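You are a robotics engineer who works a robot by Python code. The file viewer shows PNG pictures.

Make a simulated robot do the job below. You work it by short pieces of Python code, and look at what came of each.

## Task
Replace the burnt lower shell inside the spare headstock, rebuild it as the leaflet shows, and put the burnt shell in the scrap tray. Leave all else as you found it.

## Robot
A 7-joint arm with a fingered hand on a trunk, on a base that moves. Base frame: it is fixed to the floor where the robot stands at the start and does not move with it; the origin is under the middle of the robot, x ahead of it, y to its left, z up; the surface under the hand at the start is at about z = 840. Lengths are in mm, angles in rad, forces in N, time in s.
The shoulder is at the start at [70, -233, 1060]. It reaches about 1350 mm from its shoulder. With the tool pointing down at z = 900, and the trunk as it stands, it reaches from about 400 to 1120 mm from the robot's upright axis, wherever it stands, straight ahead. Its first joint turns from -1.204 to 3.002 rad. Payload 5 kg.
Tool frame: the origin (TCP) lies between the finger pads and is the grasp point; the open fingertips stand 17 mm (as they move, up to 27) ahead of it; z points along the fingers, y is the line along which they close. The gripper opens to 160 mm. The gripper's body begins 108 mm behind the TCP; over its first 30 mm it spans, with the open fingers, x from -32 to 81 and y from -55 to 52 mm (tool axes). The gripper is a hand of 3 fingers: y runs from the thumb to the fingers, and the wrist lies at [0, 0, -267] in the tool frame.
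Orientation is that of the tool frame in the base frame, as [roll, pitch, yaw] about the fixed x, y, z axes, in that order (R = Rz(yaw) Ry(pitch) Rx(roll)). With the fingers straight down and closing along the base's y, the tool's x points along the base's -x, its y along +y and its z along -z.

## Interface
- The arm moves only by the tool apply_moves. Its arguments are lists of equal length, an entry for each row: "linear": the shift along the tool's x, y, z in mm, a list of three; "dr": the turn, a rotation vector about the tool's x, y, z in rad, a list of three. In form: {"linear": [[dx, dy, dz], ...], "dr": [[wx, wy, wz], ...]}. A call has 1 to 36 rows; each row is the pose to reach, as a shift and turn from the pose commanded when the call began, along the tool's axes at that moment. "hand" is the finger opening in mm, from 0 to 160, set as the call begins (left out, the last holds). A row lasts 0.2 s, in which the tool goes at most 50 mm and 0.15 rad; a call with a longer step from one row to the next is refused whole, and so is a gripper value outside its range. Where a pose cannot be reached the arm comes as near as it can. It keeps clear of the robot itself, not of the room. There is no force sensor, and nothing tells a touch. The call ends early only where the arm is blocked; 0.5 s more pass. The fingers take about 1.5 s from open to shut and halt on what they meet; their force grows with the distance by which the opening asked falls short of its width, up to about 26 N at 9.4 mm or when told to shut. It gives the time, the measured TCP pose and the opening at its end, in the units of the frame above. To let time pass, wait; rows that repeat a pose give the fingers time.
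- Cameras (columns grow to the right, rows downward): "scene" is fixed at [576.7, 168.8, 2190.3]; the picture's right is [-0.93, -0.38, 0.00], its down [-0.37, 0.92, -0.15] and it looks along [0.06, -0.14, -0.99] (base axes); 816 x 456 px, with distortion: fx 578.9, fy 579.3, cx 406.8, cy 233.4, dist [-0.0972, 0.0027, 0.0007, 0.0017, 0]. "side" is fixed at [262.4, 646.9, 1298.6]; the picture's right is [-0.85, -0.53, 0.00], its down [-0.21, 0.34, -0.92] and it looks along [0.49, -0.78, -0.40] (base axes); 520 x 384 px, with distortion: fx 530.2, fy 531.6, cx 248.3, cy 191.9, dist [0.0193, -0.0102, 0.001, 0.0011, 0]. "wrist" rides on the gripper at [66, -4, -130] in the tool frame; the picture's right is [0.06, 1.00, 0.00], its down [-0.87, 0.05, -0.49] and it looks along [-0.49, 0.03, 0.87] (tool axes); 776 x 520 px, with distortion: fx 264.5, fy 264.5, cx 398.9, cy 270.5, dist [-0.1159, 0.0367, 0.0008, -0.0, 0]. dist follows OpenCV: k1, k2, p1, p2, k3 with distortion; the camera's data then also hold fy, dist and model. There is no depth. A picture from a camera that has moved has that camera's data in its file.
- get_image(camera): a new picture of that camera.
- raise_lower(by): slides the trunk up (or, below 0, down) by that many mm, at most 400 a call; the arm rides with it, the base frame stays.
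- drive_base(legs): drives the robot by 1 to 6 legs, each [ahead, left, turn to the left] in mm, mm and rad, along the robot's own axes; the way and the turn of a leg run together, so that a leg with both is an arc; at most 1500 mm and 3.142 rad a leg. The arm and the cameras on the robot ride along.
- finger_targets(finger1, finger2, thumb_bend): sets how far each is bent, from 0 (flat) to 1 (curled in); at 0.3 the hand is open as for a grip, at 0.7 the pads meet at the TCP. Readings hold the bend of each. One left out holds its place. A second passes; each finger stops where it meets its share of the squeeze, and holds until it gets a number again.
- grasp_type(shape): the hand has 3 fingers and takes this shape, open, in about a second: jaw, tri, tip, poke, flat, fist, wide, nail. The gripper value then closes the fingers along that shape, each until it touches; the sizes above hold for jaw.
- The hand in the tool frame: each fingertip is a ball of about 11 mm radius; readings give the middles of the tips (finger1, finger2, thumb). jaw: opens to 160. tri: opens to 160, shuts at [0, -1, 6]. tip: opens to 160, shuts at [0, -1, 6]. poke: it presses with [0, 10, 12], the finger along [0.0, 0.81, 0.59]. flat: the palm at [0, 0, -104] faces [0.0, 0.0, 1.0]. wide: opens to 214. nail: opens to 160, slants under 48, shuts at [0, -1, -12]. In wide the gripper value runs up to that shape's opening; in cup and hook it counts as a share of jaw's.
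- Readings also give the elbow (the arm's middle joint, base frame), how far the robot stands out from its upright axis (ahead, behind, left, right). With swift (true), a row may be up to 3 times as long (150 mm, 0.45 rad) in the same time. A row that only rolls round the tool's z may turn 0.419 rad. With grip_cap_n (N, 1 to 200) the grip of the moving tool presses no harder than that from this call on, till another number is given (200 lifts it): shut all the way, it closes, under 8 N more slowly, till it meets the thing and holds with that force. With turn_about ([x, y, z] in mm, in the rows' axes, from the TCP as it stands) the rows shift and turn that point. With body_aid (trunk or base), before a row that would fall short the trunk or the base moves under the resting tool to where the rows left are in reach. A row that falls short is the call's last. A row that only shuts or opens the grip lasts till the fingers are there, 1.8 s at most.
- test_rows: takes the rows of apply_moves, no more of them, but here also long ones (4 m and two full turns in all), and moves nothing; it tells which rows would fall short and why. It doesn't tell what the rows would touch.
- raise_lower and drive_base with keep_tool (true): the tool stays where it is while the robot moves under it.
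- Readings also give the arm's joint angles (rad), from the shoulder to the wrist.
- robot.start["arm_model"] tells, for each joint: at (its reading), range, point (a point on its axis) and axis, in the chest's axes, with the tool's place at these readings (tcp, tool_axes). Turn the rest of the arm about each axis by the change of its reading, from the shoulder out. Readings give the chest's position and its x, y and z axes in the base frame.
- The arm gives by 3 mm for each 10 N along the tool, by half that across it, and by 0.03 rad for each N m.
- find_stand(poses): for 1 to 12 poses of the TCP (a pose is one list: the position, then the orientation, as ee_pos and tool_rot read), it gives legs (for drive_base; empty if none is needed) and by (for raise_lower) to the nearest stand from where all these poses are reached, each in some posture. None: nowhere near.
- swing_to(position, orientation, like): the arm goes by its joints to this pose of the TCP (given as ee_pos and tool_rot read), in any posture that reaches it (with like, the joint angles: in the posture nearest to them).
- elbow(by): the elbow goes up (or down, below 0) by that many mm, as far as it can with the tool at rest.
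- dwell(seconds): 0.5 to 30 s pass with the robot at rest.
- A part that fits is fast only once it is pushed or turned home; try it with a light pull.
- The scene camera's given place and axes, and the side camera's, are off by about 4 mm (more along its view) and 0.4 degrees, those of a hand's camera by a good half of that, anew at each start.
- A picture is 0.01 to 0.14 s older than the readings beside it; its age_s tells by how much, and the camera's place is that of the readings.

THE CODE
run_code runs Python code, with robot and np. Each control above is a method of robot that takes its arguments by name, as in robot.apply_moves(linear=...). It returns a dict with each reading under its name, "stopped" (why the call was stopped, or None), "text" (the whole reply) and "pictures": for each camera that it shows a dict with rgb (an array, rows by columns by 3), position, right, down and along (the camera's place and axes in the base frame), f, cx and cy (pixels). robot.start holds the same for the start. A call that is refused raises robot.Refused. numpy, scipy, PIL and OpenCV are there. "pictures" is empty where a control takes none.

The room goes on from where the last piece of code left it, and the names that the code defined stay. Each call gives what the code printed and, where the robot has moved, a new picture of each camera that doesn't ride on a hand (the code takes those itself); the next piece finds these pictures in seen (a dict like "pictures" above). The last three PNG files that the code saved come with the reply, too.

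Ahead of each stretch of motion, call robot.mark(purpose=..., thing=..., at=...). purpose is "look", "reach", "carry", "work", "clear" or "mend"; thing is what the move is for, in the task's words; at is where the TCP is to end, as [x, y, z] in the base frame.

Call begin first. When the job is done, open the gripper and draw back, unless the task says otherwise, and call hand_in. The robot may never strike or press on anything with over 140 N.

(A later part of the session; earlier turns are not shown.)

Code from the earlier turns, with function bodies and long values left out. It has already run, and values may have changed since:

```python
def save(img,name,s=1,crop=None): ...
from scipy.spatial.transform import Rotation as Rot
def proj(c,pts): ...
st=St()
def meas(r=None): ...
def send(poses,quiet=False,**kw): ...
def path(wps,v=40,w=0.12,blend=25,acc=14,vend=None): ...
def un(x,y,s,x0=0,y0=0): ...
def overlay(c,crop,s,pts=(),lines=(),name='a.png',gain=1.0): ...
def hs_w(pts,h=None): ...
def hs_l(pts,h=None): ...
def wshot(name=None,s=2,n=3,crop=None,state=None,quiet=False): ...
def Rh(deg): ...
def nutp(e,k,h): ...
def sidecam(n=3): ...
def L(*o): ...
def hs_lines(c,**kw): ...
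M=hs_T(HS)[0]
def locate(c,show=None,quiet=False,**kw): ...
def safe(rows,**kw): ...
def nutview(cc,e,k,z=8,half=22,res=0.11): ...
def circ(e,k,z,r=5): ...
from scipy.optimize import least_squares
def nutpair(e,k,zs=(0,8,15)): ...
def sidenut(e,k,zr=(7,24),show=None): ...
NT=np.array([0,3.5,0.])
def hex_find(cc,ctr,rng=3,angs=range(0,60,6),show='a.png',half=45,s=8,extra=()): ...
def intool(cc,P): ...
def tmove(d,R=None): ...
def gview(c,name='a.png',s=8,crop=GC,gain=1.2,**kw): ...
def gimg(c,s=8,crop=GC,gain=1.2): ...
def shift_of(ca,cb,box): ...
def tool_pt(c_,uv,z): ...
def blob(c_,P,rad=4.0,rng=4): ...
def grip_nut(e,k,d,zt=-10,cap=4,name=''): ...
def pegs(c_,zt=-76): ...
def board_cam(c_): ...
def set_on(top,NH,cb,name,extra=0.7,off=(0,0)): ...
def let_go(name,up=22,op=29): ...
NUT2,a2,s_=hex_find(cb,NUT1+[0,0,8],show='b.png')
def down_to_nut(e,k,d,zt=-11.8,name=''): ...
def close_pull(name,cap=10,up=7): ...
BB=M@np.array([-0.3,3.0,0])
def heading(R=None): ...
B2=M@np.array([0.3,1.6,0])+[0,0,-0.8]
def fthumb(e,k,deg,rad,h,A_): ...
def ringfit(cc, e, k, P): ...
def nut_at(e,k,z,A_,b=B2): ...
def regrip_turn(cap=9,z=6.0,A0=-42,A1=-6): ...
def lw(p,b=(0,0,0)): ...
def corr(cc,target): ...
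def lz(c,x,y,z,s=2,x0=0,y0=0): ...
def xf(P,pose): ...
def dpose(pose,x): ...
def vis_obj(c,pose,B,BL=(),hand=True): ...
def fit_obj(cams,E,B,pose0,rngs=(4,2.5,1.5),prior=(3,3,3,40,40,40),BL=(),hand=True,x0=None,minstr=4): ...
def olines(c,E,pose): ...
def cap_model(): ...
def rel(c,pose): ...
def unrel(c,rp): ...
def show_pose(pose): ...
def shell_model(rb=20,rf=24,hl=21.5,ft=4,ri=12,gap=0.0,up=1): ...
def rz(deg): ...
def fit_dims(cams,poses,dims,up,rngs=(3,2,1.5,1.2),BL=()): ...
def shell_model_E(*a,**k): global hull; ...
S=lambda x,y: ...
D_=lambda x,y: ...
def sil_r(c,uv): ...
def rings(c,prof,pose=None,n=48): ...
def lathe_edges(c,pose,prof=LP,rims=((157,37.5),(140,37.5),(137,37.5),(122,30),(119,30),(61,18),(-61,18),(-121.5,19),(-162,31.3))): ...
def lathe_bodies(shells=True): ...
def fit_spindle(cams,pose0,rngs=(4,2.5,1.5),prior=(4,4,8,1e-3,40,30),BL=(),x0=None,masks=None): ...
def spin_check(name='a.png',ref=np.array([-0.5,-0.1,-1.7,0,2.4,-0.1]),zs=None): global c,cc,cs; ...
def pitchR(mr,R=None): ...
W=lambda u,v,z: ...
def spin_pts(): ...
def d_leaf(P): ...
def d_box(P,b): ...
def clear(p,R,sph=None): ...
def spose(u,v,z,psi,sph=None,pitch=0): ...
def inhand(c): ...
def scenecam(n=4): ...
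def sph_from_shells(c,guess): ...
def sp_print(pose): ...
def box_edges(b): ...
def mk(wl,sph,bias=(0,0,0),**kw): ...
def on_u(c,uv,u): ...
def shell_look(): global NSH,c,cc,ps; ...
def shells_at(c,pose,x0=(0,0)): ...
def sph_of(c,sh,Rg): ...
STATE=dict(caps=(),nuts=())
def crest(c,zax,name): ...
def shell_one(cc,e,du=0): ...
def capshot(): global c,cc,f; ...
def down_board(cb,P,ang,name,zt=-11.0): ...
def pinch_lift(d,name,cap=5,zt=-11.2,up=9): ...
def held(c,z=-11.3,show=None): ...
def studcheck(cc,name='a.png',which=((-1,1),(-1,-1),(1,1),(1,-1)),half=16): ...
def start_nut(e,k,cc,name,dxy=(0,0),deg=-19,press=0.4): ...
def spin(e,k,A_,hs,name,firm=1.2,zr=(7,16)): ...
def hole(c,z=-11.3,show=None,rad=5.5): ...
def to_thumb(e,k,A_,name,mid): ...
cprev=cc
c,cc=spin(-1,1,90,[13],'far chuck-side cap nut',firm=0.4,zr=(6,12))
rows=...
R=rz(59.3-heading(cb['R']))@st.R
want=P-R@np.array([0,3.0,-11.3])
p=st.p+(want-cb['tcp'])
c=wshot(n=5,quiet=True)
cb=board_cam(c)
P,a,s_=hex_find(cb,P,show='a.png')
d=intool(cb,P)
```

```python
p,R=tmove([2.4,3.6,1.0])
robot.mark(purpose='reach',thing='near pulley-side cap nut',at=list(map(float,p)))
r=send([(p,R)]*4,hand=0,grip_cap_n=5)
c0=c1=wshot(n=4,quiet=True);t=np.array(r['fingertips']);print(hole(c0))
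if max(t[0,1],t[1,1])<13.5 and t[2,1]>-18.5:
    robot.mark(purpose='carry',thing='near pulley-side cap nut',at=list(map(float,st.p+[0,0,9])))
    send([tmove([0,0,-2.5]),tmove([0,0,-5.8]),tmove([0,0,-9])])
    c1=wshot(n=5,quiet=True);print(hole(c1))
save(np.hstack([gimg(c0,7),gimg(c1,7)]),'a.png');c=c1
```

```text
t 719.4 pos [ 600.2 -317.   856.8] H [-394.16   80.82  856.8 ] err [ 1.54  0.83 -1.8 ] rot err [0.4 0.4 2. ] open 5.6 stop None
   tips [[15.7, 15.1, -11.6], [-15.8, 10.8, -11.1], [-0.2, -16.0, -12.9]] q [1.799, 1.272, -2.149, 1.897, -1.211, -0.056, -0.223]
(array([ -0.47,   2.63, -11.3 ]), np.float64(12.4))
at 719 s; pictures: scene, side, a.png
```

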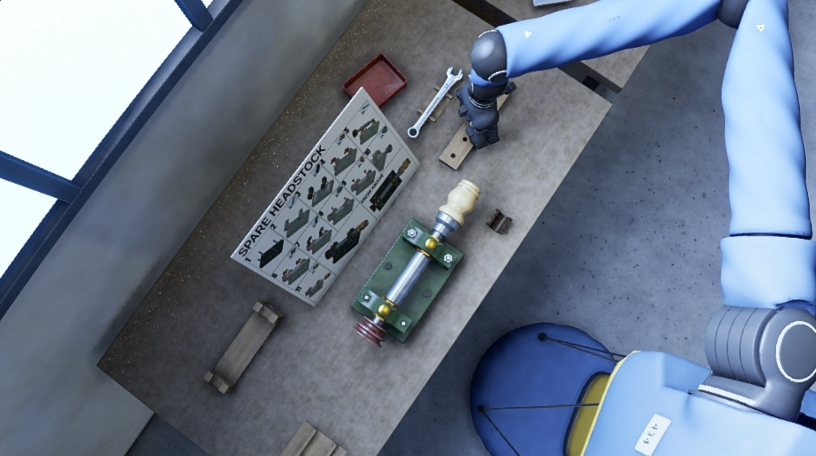

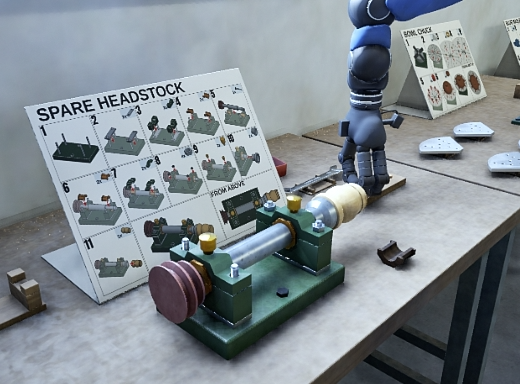

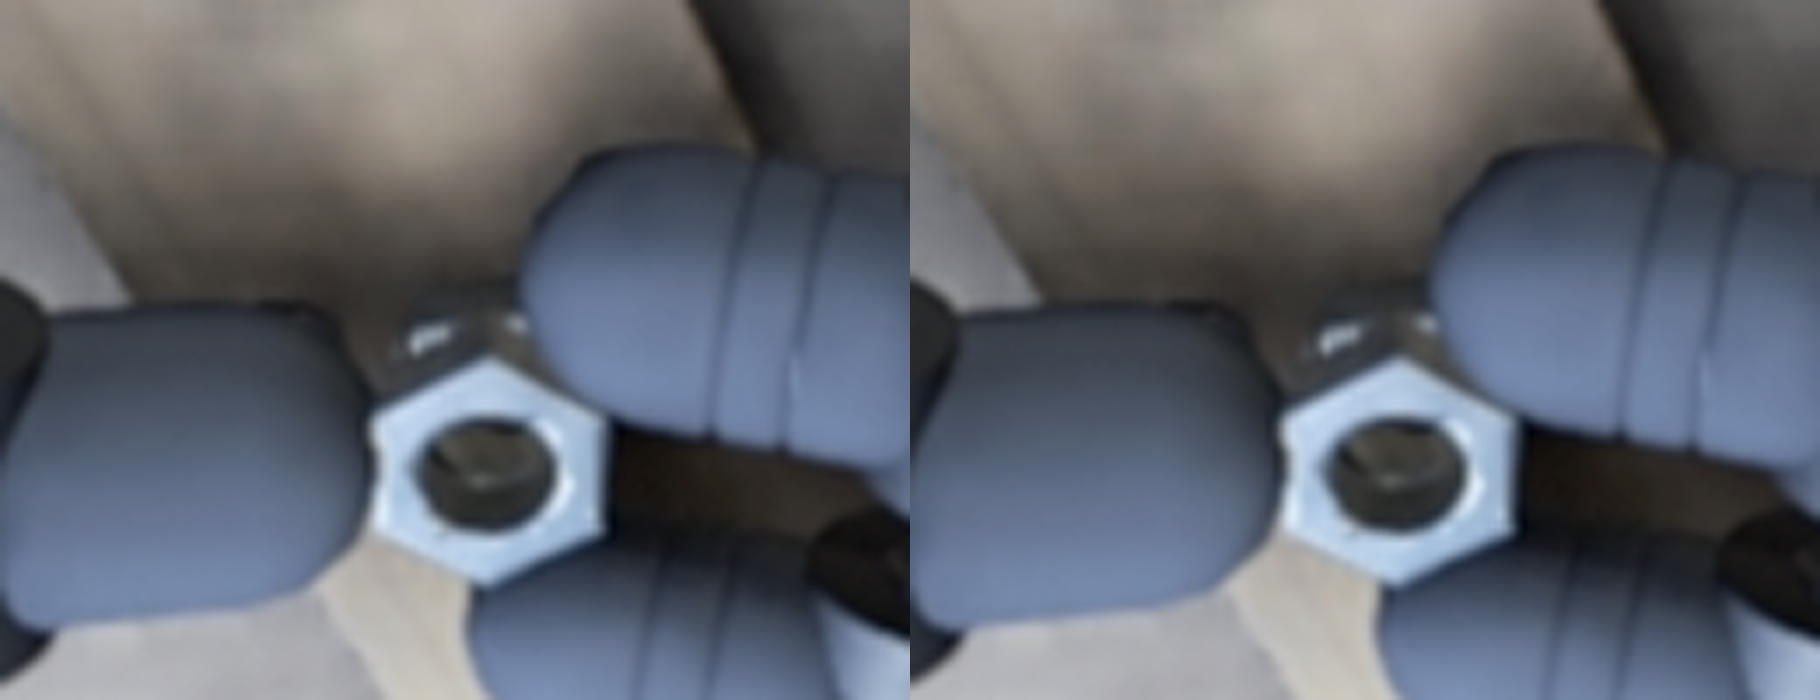

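```python
robot.mark(purpose='carry',thing='near pulley-side cap nut',at=list(map(float,st.p+[0,0,9])))
r=send([tmove([0,0,-z]) for z in(1.2,2.6,4.2,6.4,9.5)],hand=0,grip_cap_n=5)
c1=wshot(n=5,quiet=True);print(hole(c1),hole(c1,-13))
save(np.hstack([gimg(c0,7),gimg(c1,7)]),'a.png');c=c1
```

```text
t 720.7 pos [ 601.  -317.6  867. ] H [-394.57   81.74  867.  ] err [ 2.34  0.23 -1.1 ] rot err [0.4 0.4 2. ] open 4.4 stop None
   tips [[14.9, 11.8, -11.9], [-14.7, 10.4, -11.7], [-1.1, -15.2, -13.9]] q [1.812, 1.279, -2.138, 1.906, -1.23, -0.052, -0.222]
(array([ -0.08,   3.5 , -11.3 ]), np.float64(11.0)) (array([  0.87,   3.33, -13.  ]), np.float64(10.9))
at 721 s; pictures: scene, side, a.png
```

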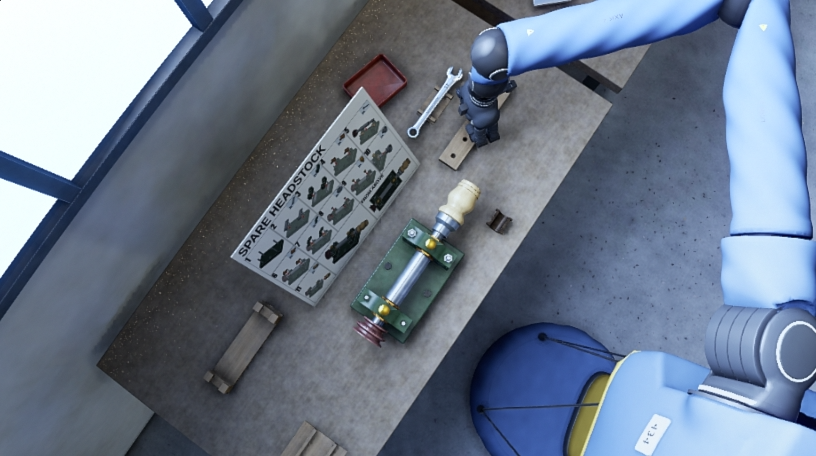

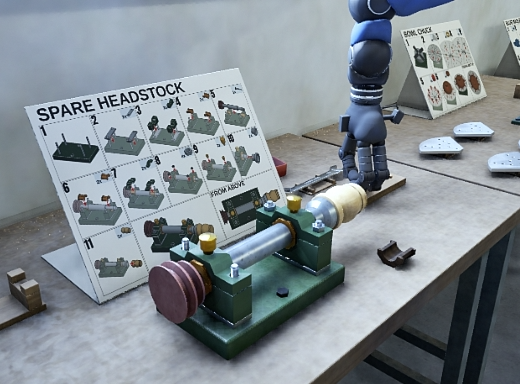

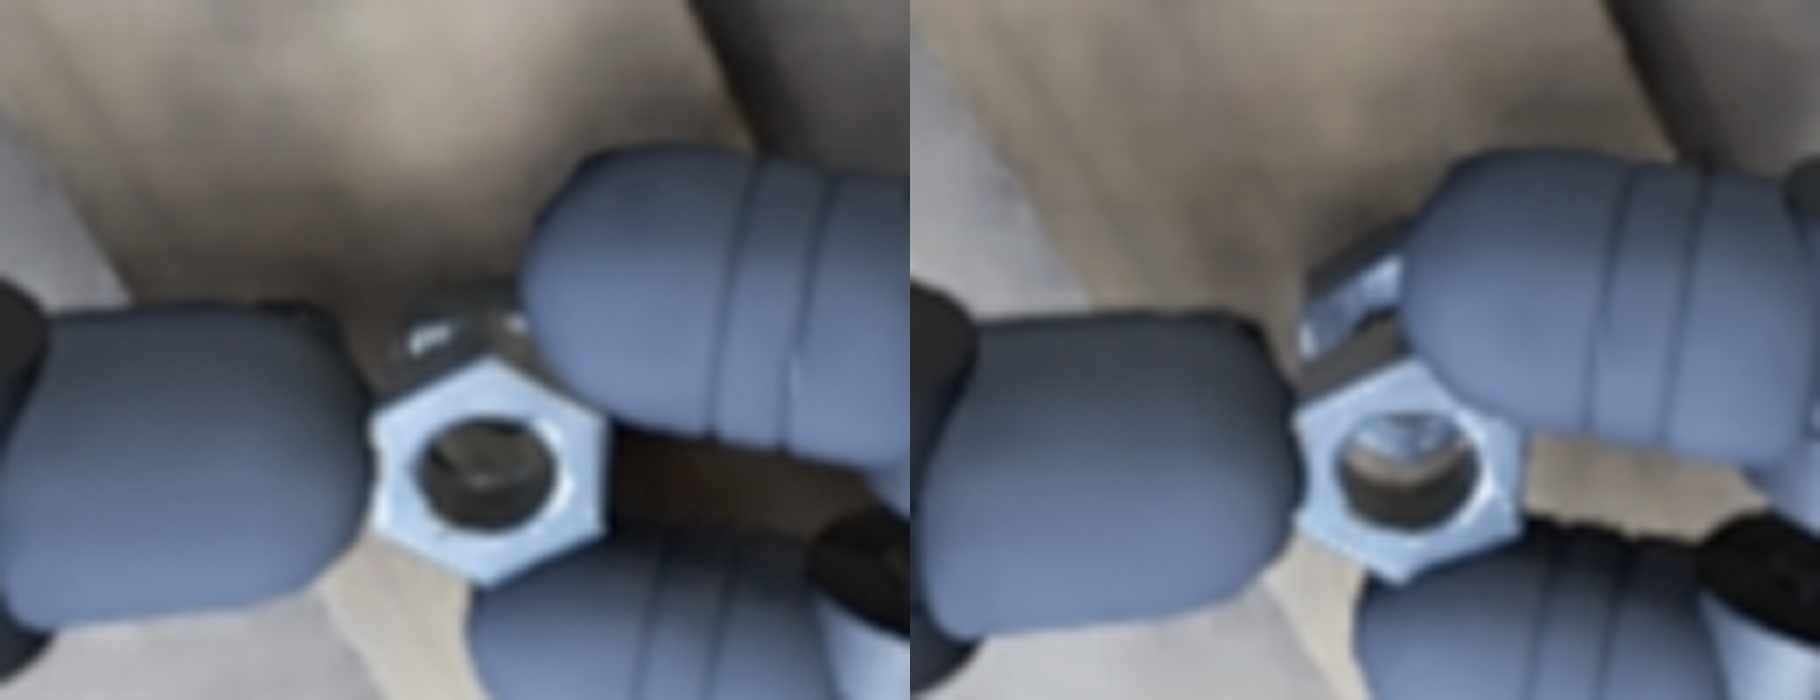

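```python
NH=np.array([0.4,3.4,-12.1])
R=Rh(33);p=nutp(1,-1,15+8+5)+M@np.array([0,0.3,0])-R@NH-B2
rows=path([(st.p+[0,0,30],st.R,22),(hs_w([-345,66,38]),Rh(55),38),(hs_w([-200,25,66]),Rh(48),45),(hs_w([-20,-32,66]),Rh(38),45),(p+[0,0,40],R,36),(p+[0,0,16],R,20),(p,R,10)],v=45,w=0.14,blend=16,acc=10)
print(len(rows))
robot.mark(purpose='carry',thing='near pulley-side cap nut',at=list(map(float,p-[0,0,14])))
safe(rows,grip_cap_n=4)
c=wshot(n=6);cc=locate(c);print(hole(cc,-12.1))
print('stud top in tool',intool(cc,nutp(1,-1,15)),'corrected',intool(cc,nutp(1,-1,15)+M@np.array([0,0.6,0])),'NH',NH)
studcheck(cc,'b.png')
gview(cc,'a.png',lines=[proj(cc,circ(1,-1,15)),proj(cc,circ(1,-1,0))]+hs_lines(cc,nuts=()))
```

```text
20
t 725.2 pos [575.3 178.  949.9] H [ 83.45 -51.57 949.9 ] err [-0.56  0.55 -1.85] rot err [-3.1  1.   1. ] open 3.1 stop None
   tips [[14.9, 10.3, -12.5], [-14.7, 10.4, -11.7], [-0.6, -15.5, -12.0]] q [1.843, 0.473, -2.012, 2.182, -1.185, 0.021, 1.295]
pic 257 tcp local [ 83.1  -45.21  16.09] off cmd [ 1.13  1.9  -0.61] rot [-5.  -1.1  2.2]
  fit: tcp shift [-0.17 -0.92 -0.67] rot [1.32 4.51 2.76] n 382 md 0.27
(array([ -0.08,   3.14, -12.1 ]), np.float64(12.5))
stud top in tool [0.48 2.67 0.41] corrected [-0.02  2.34  0.41] NH [  0.4   3.4 -12.1]
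at 725 s; pictures: scene, side, b.png, a.png
```

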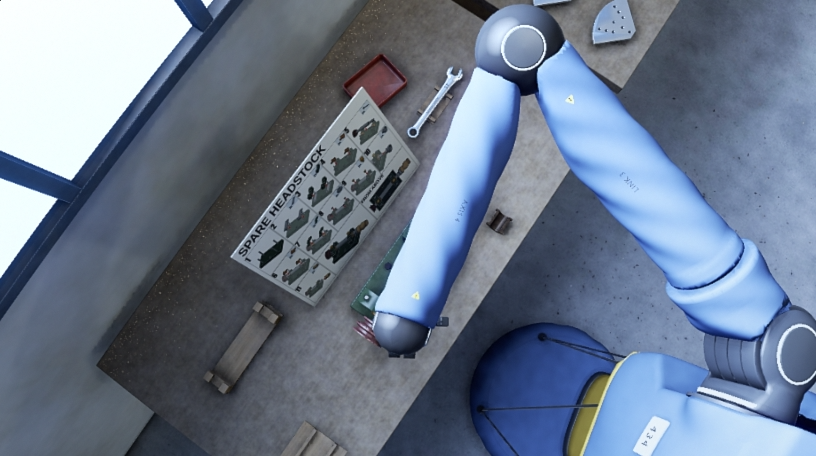

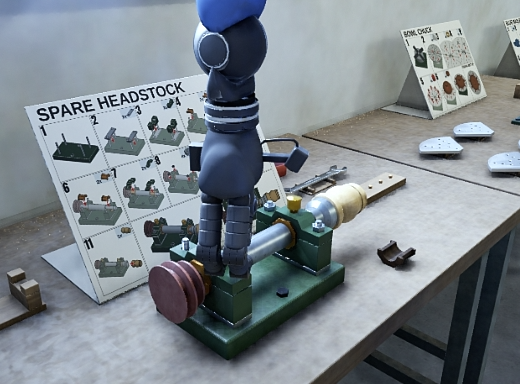

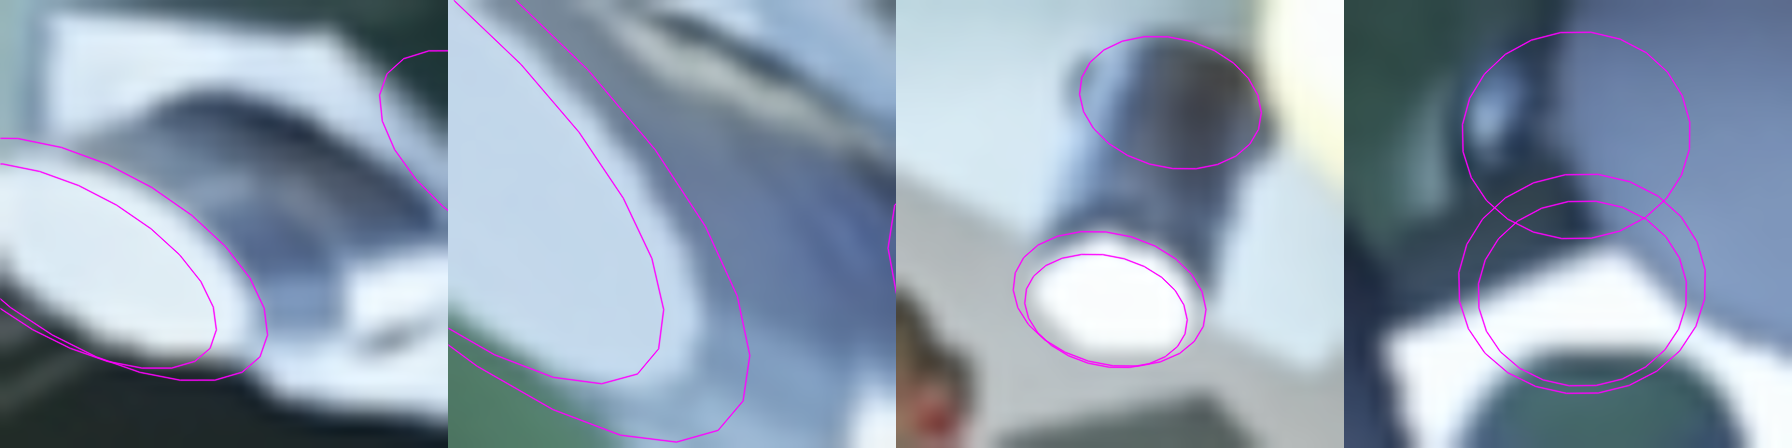

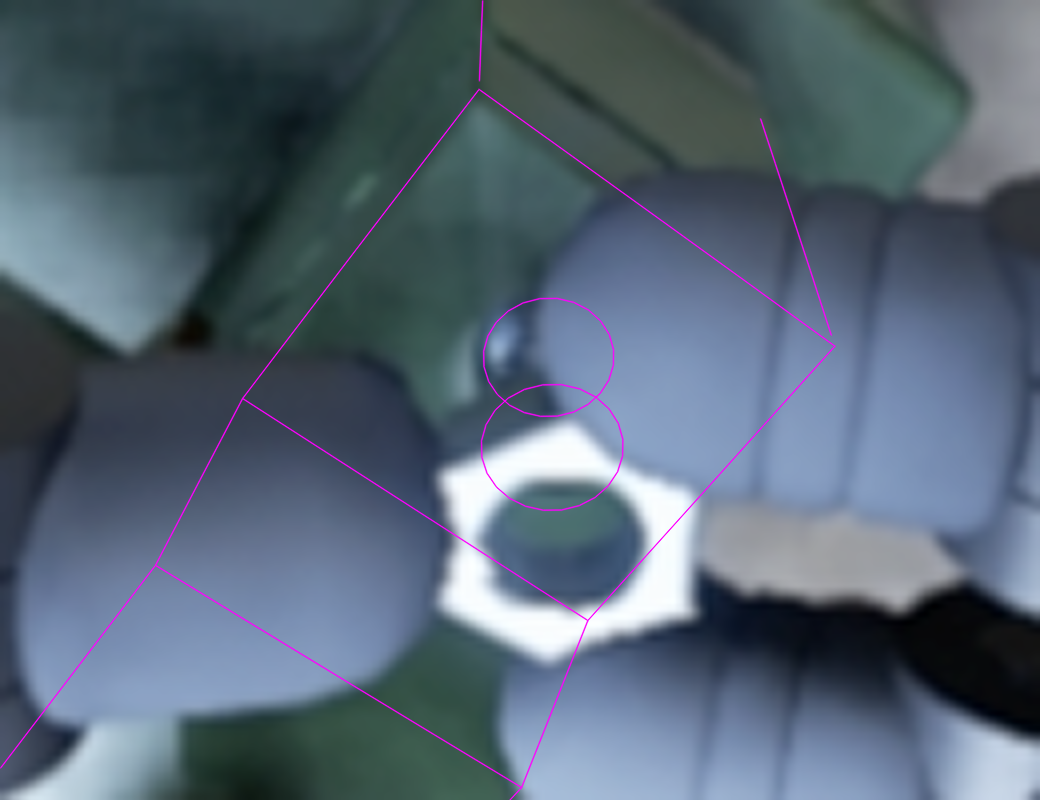

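```python
NH=np.array([-0.05,3.15,-12.1])
rows=[tmove([0.3*s,-0.5*s,z]) for s,z in((0.7,1.8),(1,3.6),(1,5.6),(1,7.7))]
r=send(rows)
c=wshot(n=6);cc=locate(c)
d=intool(cc,nutp(1,-1,15));h_=hole(cc,-12.1)
print('stud top in tool',d,'NH',NH,h_)
gview(cc,'b.png',lines=[proj(cc,circ(1,-1,15,4.2))])
if d[2]<-6 and np.hypot(*(d-NH)[:2])<1.2 and np.hypot(*(h_[0]-NH)[:2])<0.7:
    c,cc=start_nut(1,-1,cc,'near pulley-side cap nut',dxy=(d-NH)[:2]*0.6,deg=-18,press=0.1)
```

```text
t 726.4 pos [575.1 176.9 941. ] H [ 82.34 -51.52 941.  ] err [-0.65  0.03 -3.05] rot err [-5.   0.3  1. ] open 2.8 stop None
   tips [[14.4, 11.2, -12.3], [-14.9, 10.8, -10.6], [-0.6, -15.5, -12.0]] q [1.833, 0.473, -2.018, 2.176, -1.182, 0.007, 1.292]
pic 258 tcp local [ 81.53 -45.17   8.11] off cmd [ 0.14  1.92 -0.89] rot [-6.4 -0.4  2.7]
  fit: tcp shift [ 0.23 -0.65 -0.01] rot [1.49 3.43 2.67] n 378 md 0.26
stud top in tool [ 0.13  3.8  -6.91] NH [ -0.05   3.15 -12.1 ] (array([  0.26,   3.5 , -12.1 ]), np.float64(9.7))
t 727.9 pos [574.1 178.1 937.2] H [ 83.29 -52.76 937.2 ] err [-0.45  1.08 -0.46] rot err [ 2.8 -3.9  3.2] open 3.1 stop None
   tips [[14.4, 11.2, -12.3], [-15.4, 10.1, -12.8], [-0.6, -15.5, -12.0]] q [1.808, 0.478, -2.007, 2.176, -1.187, -0.014, 1.6]
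pic 259 tcp local [ 82.07 -47.3    3.  ] off cmd [0.8  1.   0.39] rot [ 1.2 -2.   2.2]
  fit: tcp shift [ 0.16 -0.   -0.13] rot [0.32 4.48 4.54] n 394 md 0.26
stud top in tool [ -0.     2.78 -12.13] NH [ -0.05   3.15 -12.1 ]
at 728 s; pictures: scene, side, b.png, a.png
```

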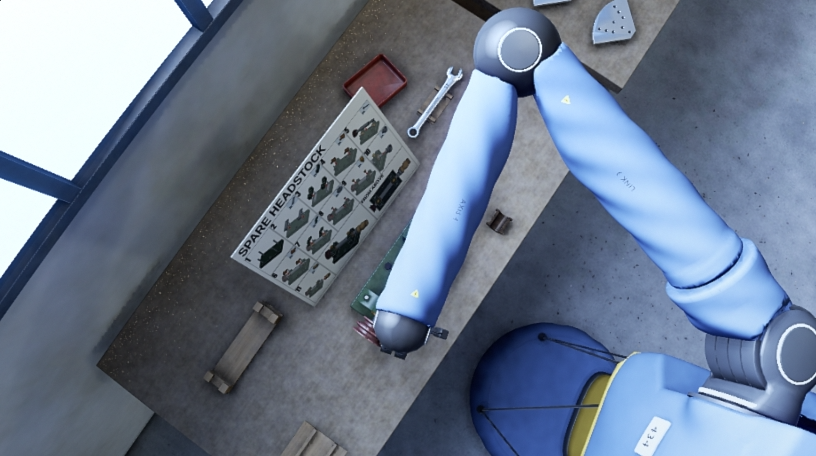

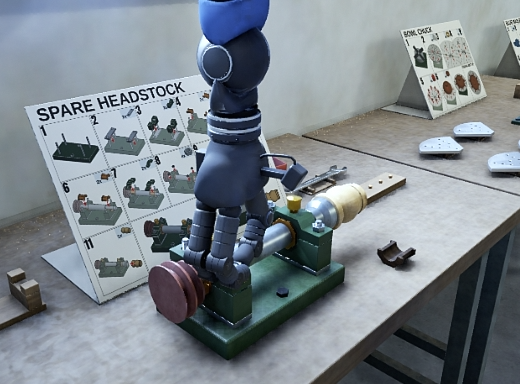

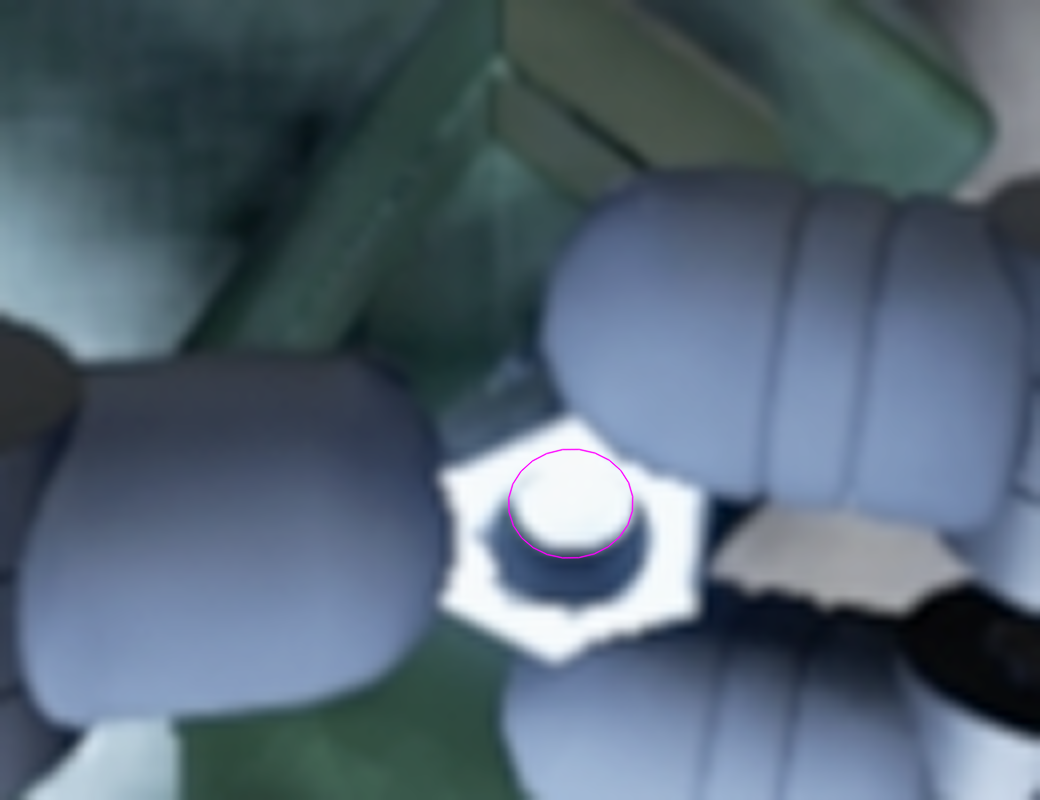

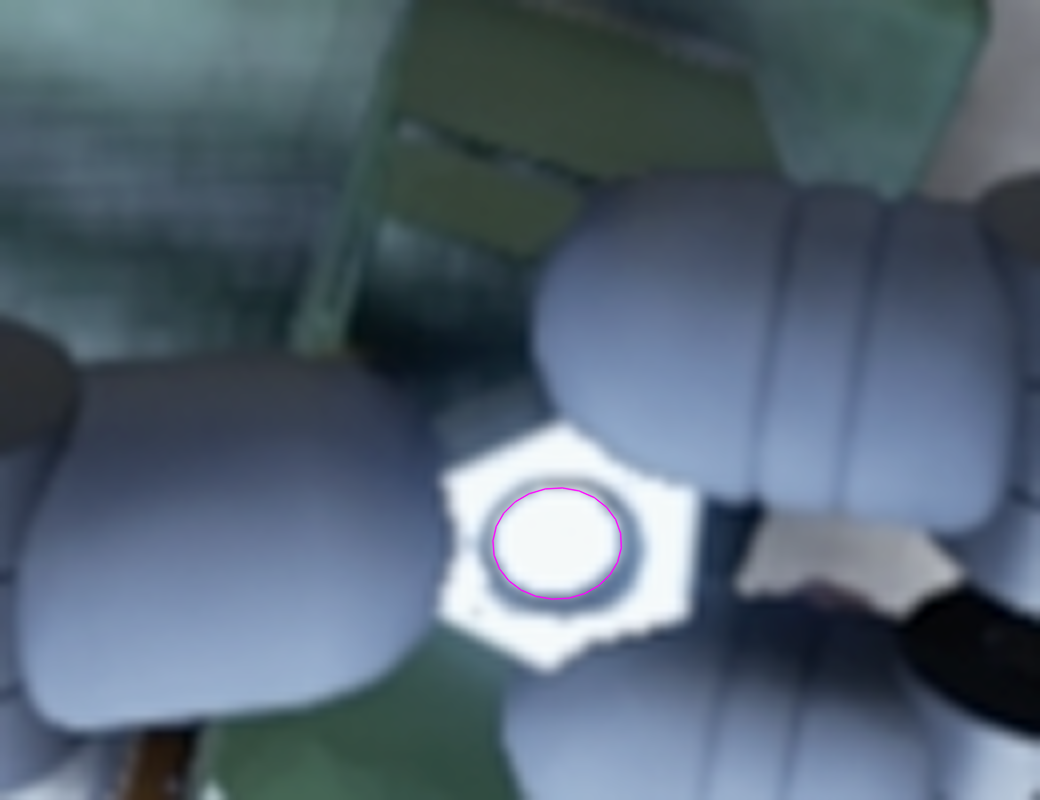

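```python
robot.mark(purpose='clear',thing='near pulley-side cap nut',at=list(map(float,st.p+[0,0,20])))
send([tmove([0,0,0])]*2+[tmove([0,0,-3.5]),tmove([0,0,-12]),tmove([0,0,-22])],hand=26,quiet=True)
print('Pn',sidenut(1,-1,(10,19),show='b.png'))
R=Rh(60);NUT1e=hs_w([-395.5,80.8,-72.6]);p=NUT1e+[0,0,9]-R@NT-BB
rows=path([(st.p+[0,0,38],Rh(18),30),(hs_w([-20,-30,66]),Rh(28),45),(hs_w([-200,25,66]),Rh(42),48),(hs_w([-335,66,40]),Rh(55),45),(p+[0,0,34],R,38),(p,R,16)],v=48,w=0.13,blend=18,acc=11)
print(len(rows))
robot.mark(purpose='reach',thing='far pulley-side cap nut',at=list(map(float,p-[0,0,16])))
r=safe(rows,hand=30)
c=wshot(n=5);cb=board_cam(c)
P,a,s_=hex_find(cb,NUT1e,rng=4,show='a.png');print(hs_l(P),a,s_,'in tool',intool(cb,P))
```

```text
Pn (np.float64(5.0), np.float64(16.64), np.float64(14.3))
18
t 734.4 pos [ 601.6 -317.8  870.1] H [-394.64   82.37  870.1 ] err [ 3.61 -0.03 -1.35] rot err [ 0.4 -2.5 -0.2] open 29.8 stop None
   tips [[14.0, 26.4, -12.5], [-14.6, 25.7, -11.9], [0.1, -27.5, -12.8]] q [1.826, 1.272, -2.166, 1.902, -1.213, -0.051, -0.232]
pic 260 tcp local [-396.01   85.74  -63.63] off cmd [ 0.94  4.91 -0.03] rot [-1.  -4.  -0.3]
  board fit: spacing 39.59 dz 0.89 shift [-0.26  0.07  0.  ]
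[-394.95   81.45  -72.6 ] 3.655059361375094 42.504397514887835 in tool [1.06 4.47 9.84]
at 734 s; pictures: scene, side, b.png, a.png
```

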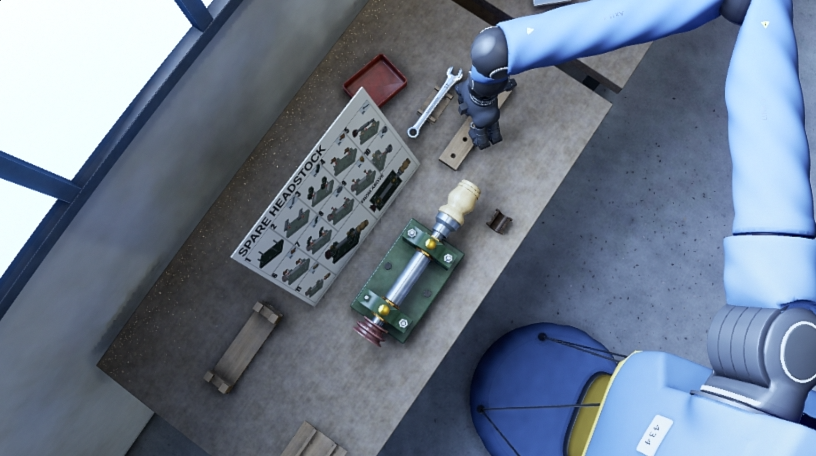

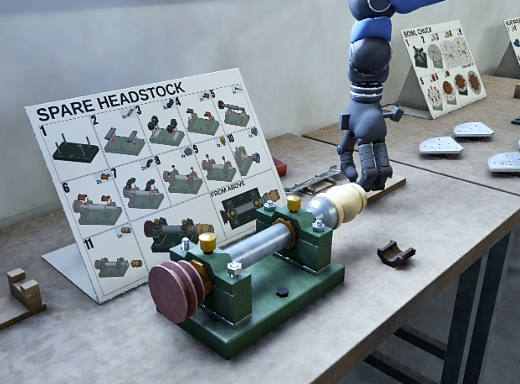

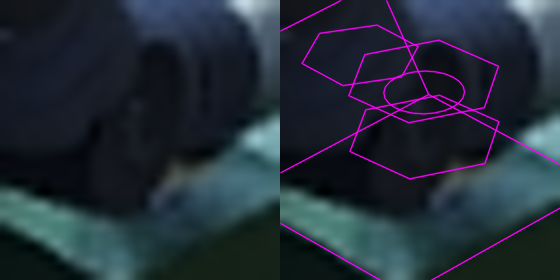

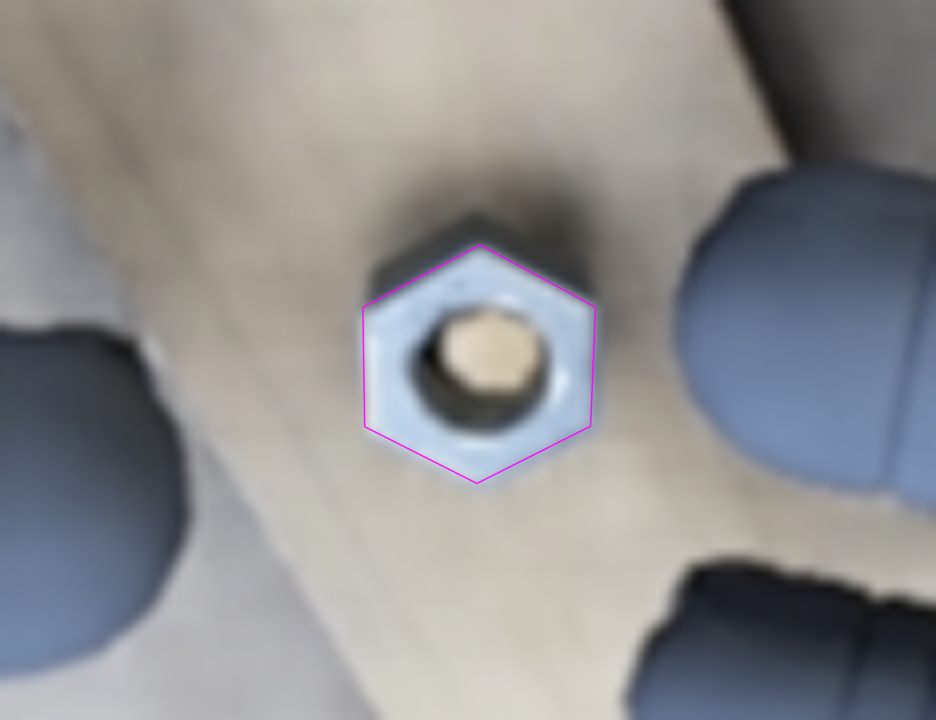

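```python
print('Pn',sidenut(1,-1,(10,19),show='b.png'))
cb,P,a,d=down_board(cb,P,a,'far pulley-side cap nut',zt=-7.0)
print(hs_l(meas()[0])-hs_l(st.p),hs_l(cb['tcp']))
```

```text
Pn (np.float64(14.8), np.float64(14.09), np.float64(62.5))
  board fit: spacing 39.93 dz 0.13 shift [-0.14  0.23  0.  ]
down: nut [-394.98   81.37  -72.6 ] 6 43 in tool [-0.06  3.07 -6.3 ] raw [-0.04  2.81 -6.44] [[14.0, 26.4, -12.5], [-14.6, 25.7, -11.9], [0.1, -27.5, -12.8]]
[ 0.85  3.12 -0.5 ] [-396.4    84.08  -78.91]
at 735 s; pictures: scene, side, b.png, a.png
```

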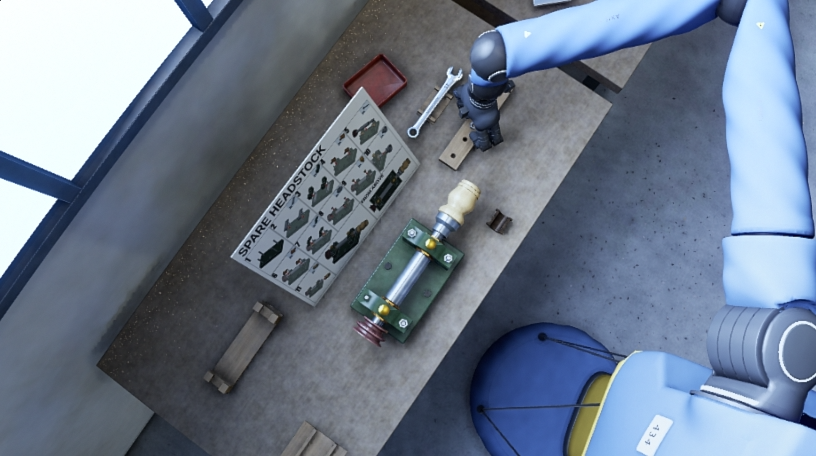

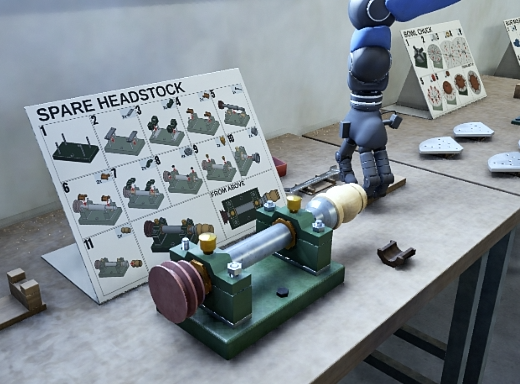

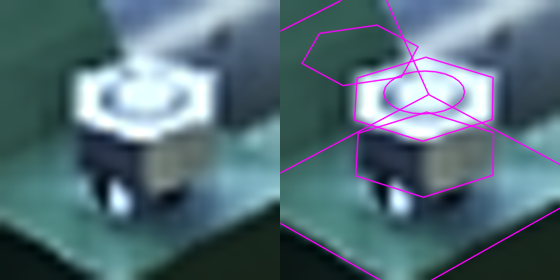

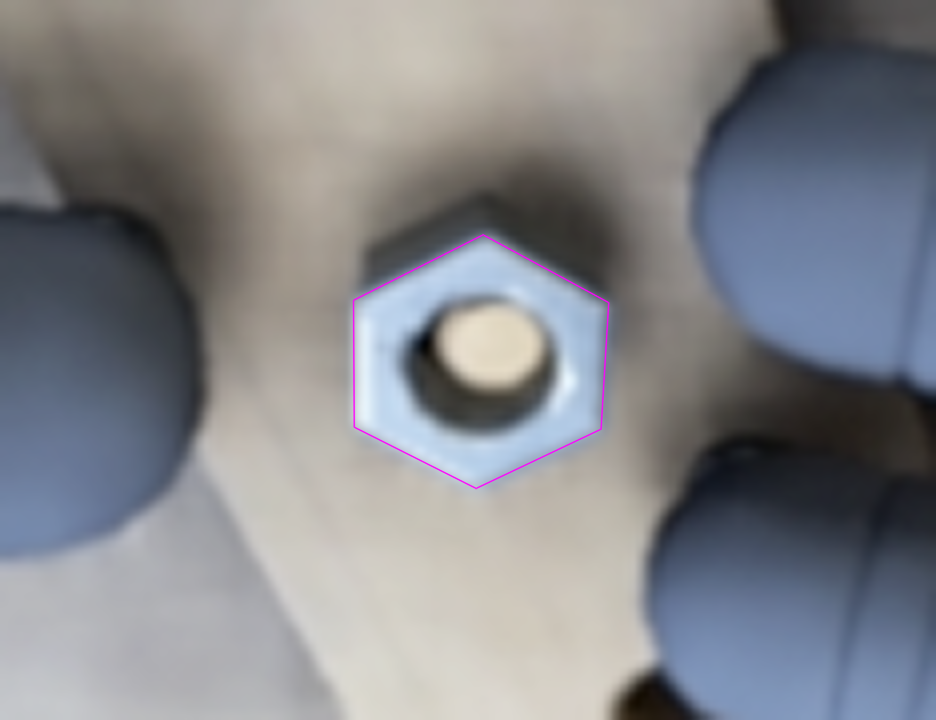

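```python
p,R=tmove([0.1,0.6,0.7]);R=rz(1.5)@R
robot.mark(purpose='reach',thing='far pulley-side cap nut',at=list(map(float,p)))
r=send([(p,R)]*4,hand=0,grip_cap_n=5)
c0=c1=wshot(n=4,quiet=True);t=np.array(r['fingertips']);print(hole(c0,-7),hs_l(c0['tcp']))
if max(t[0,1],t[1,1])<13.5 and t[2,1]>-18.5:
    robot.mark(purpose='carry',thing='far pulley-side cap nut',at=list(map(float,st.p+[0,0,12])))
    send([tmove([0,0,-2.5]),tmove([0,0,-6.5]),tmove([0,0,-12])])
    c1=wshot(n=5,quiet=True);print(hole(c1,-7))
save(np.hstack([gimg(c0,7),gimg(c1,7)]),'a.png');c=c1
```

```text
t 736.5 pos [ 597.4 -316.3  855. ] H [-394.09   77.94  855.  ] err [1.36 1.16 1.1 ] rot err [ 2.2  2.9 -1.4] open 6.9 stop None
   tips [[15.2, 12.4, -11.1], [-14.5, 12.9, -11.0], [-0.4, -16.2, -12.8]] q [1.803, 1.271, -2.166, 1.895, -1.196, -0.056, -0.326]
(array([-0.28,  2.29, -7.  ]), np.float64(9.8)) [-396.49   82.82  -79.36]
t 737.6 pos [ 598.4 -317.9  864.5] H [-395.43   79.26  864.5 ] err [ 2.36 -0.44 -1.4 ] rot err [ 2.2  2.9 -1.4] open 1.8 stop None
   tips [[15.6, 10.9, -10.6], [-14.4, 10.5, -10.5], [0.3, -14.6, -12.5]] q [1.815, 1.278, -2.155, 1.904, -1.216, -0.051, -0.323]
(array([ 1.91,  2.52, -7.  ]), np.float64(4.4))
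at 738 s; pictures: scene, side, a.png
```

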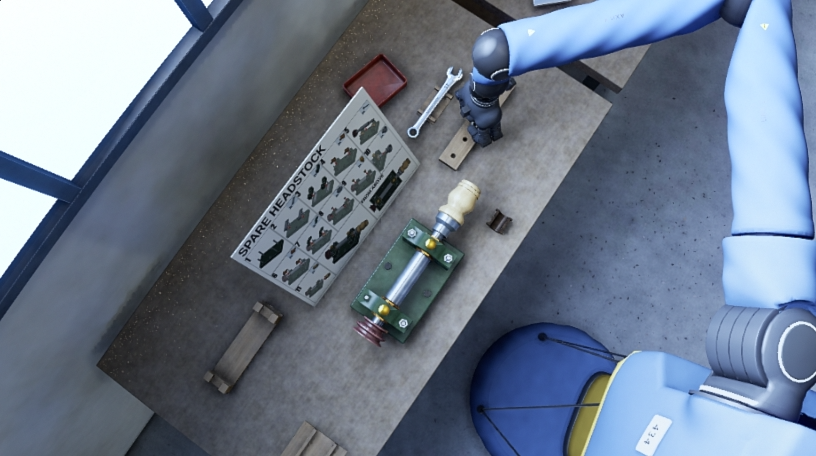

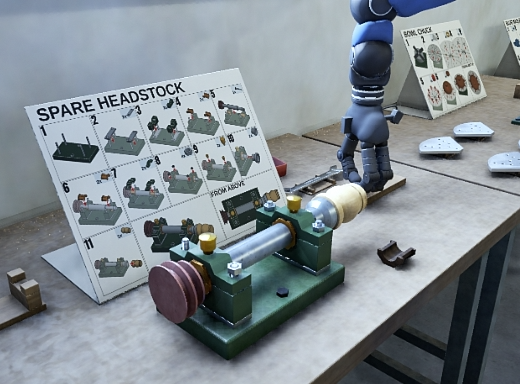

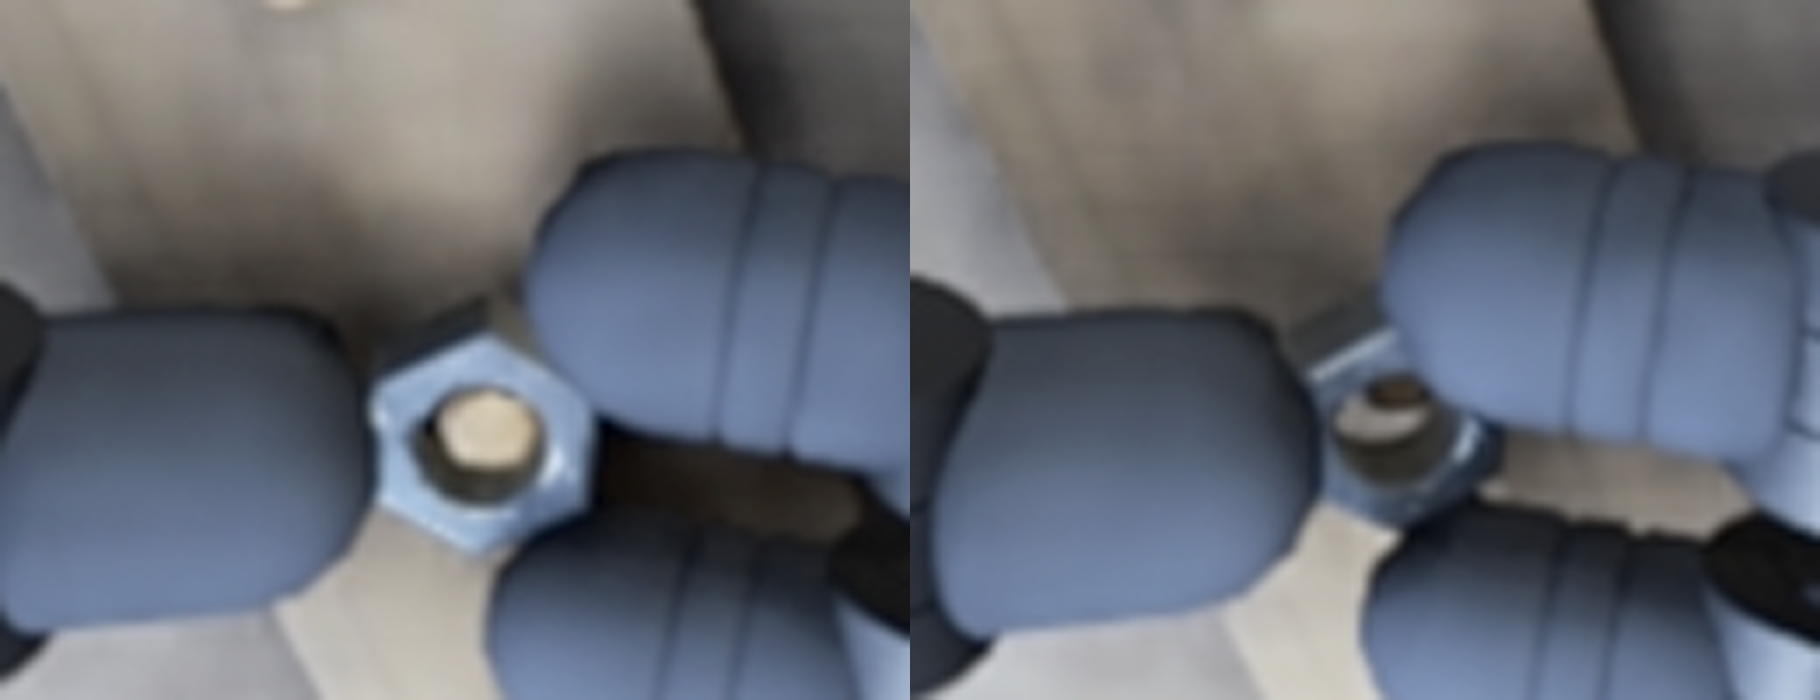

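```python
c=wshot(n=14,quiet=True)
save(gimg(c,20,(372,238,432,292),gain=1.5),'a.png')
cs=sidecam(12);save((255*(cs['rgb']/255.)**(1/1.4)).astype(np.uint8),'s.png',14,(335,155,405,205))
print(hs_l(c['tcp']),c['tips'])
```

```text
[-396.46   82.46  -69.71] [[15.6, 10.9, -10.6], [-14.4, 10.5, -10.5], [0.3, -14.6, -12.5]]
at 738 s; pictures: a.png, s.png
```

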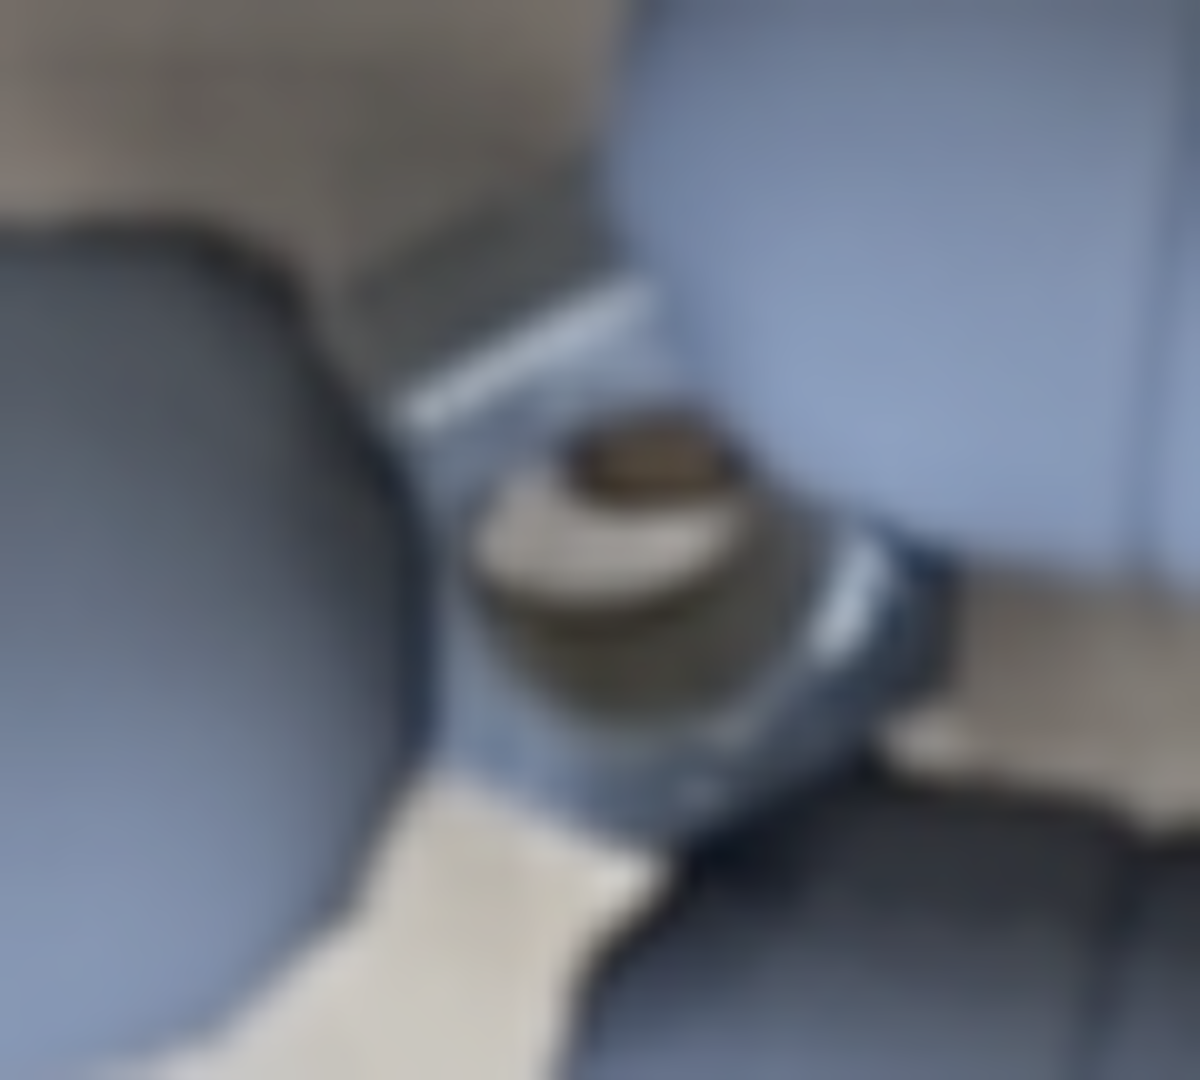

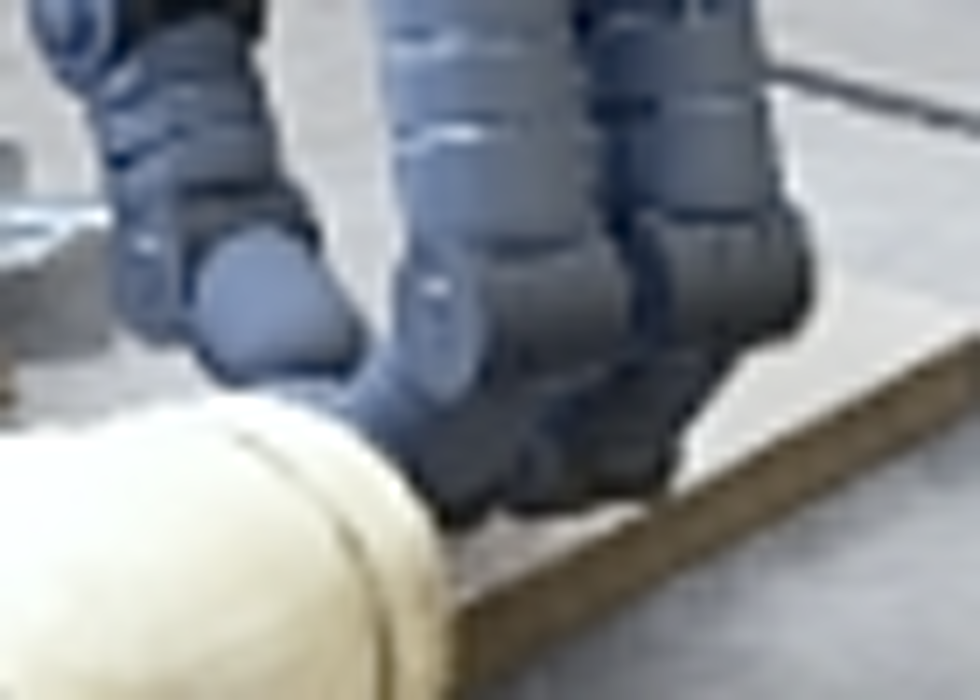

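```python
def nut_model(x):
    R=Rot.from_rotvec(np.radians(x[3:6])).as_matrix();o=np.array(x[:3])
    hx=lambda z:np.array([o+R@np.array([9.81*np.cos(t),9.81*np.sin(t),z]) for t in np.radians(np.arange(0,361,60))])
    ci=lambda z,r=5.5:np.array([o+R@np.array([r*np.cos(t),r*np.sin(t),z]) for t in np.radians(np.arange(0,361,6))])
    return hx(0),hx(8),ci(0),ci(8),R
def t2i(c,P): return proj(c,c['tcp']+np.array(P)@c['R'].T)
def dpoly(q,L):
    a,b=L[:-1],L[1:];t=np.clip(((q-a)*(b-a)).sum(1)/((b-a)**2).sum(1),0,1);return np.linalg.norm(a+(b-a)*t[:,None]-q,axis=1).min()
def fit_held(c,top,bot,ht,hb,s=20,o=(372,238),x0=(0,2.5,-6,0,0,0),show='a.png'):
    U=lambda L:[un(a,b,s,*o) for a,b in L]
    def res(x):
        m=nut_model(x);out=[]
        for pts,L in zip((top,bot,ht,hb),m[:4]):
            uv=t2i(c,L);out+=[dpoly(np.array(q),uv) for q in U(pts)]
        return np.concatenate([np.array(out)/0.4,[x[0]/1.0]])
    r=least_squares(res,x0);m=nut_model(r.x)
    overlay(c,(o[0],o[1],o[0]+60,o[1]+54),s,lines=[t2i(c,L) for L in m[:4]],name=show,gain=1.5)
    print('nut top centre',np.round(r.x[:3],2),'rot deg',np.round(r.x[3:],1),'rms',round(np.sqrt(np.mean(r.fun**2))*.4,2),'bottom centre',np.round(r.x[:3]+m[4][:,2]*8,2));return r.x
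xh=fit_held(c,top=[(400,412),(520,340),(630,282),(440,778),(560,825),(640,855),(760,800),(870,725)],bot=[(350,285),(470,215),(570,160)],ht=[(478,560),(520,670),(625,730),(740,685),(812,570),(640,408),(530,470)],hb=[(500,592),(590,612),(690,582),(748,515)])
```

```text
nut top centre [-2.94  3.5   0.7 ] rot deg [13.7 -2.1 -0.1] rms 0.54 bottom centre [-3.24  1.61  8.47]
at 738 s; pictures: a.png
```

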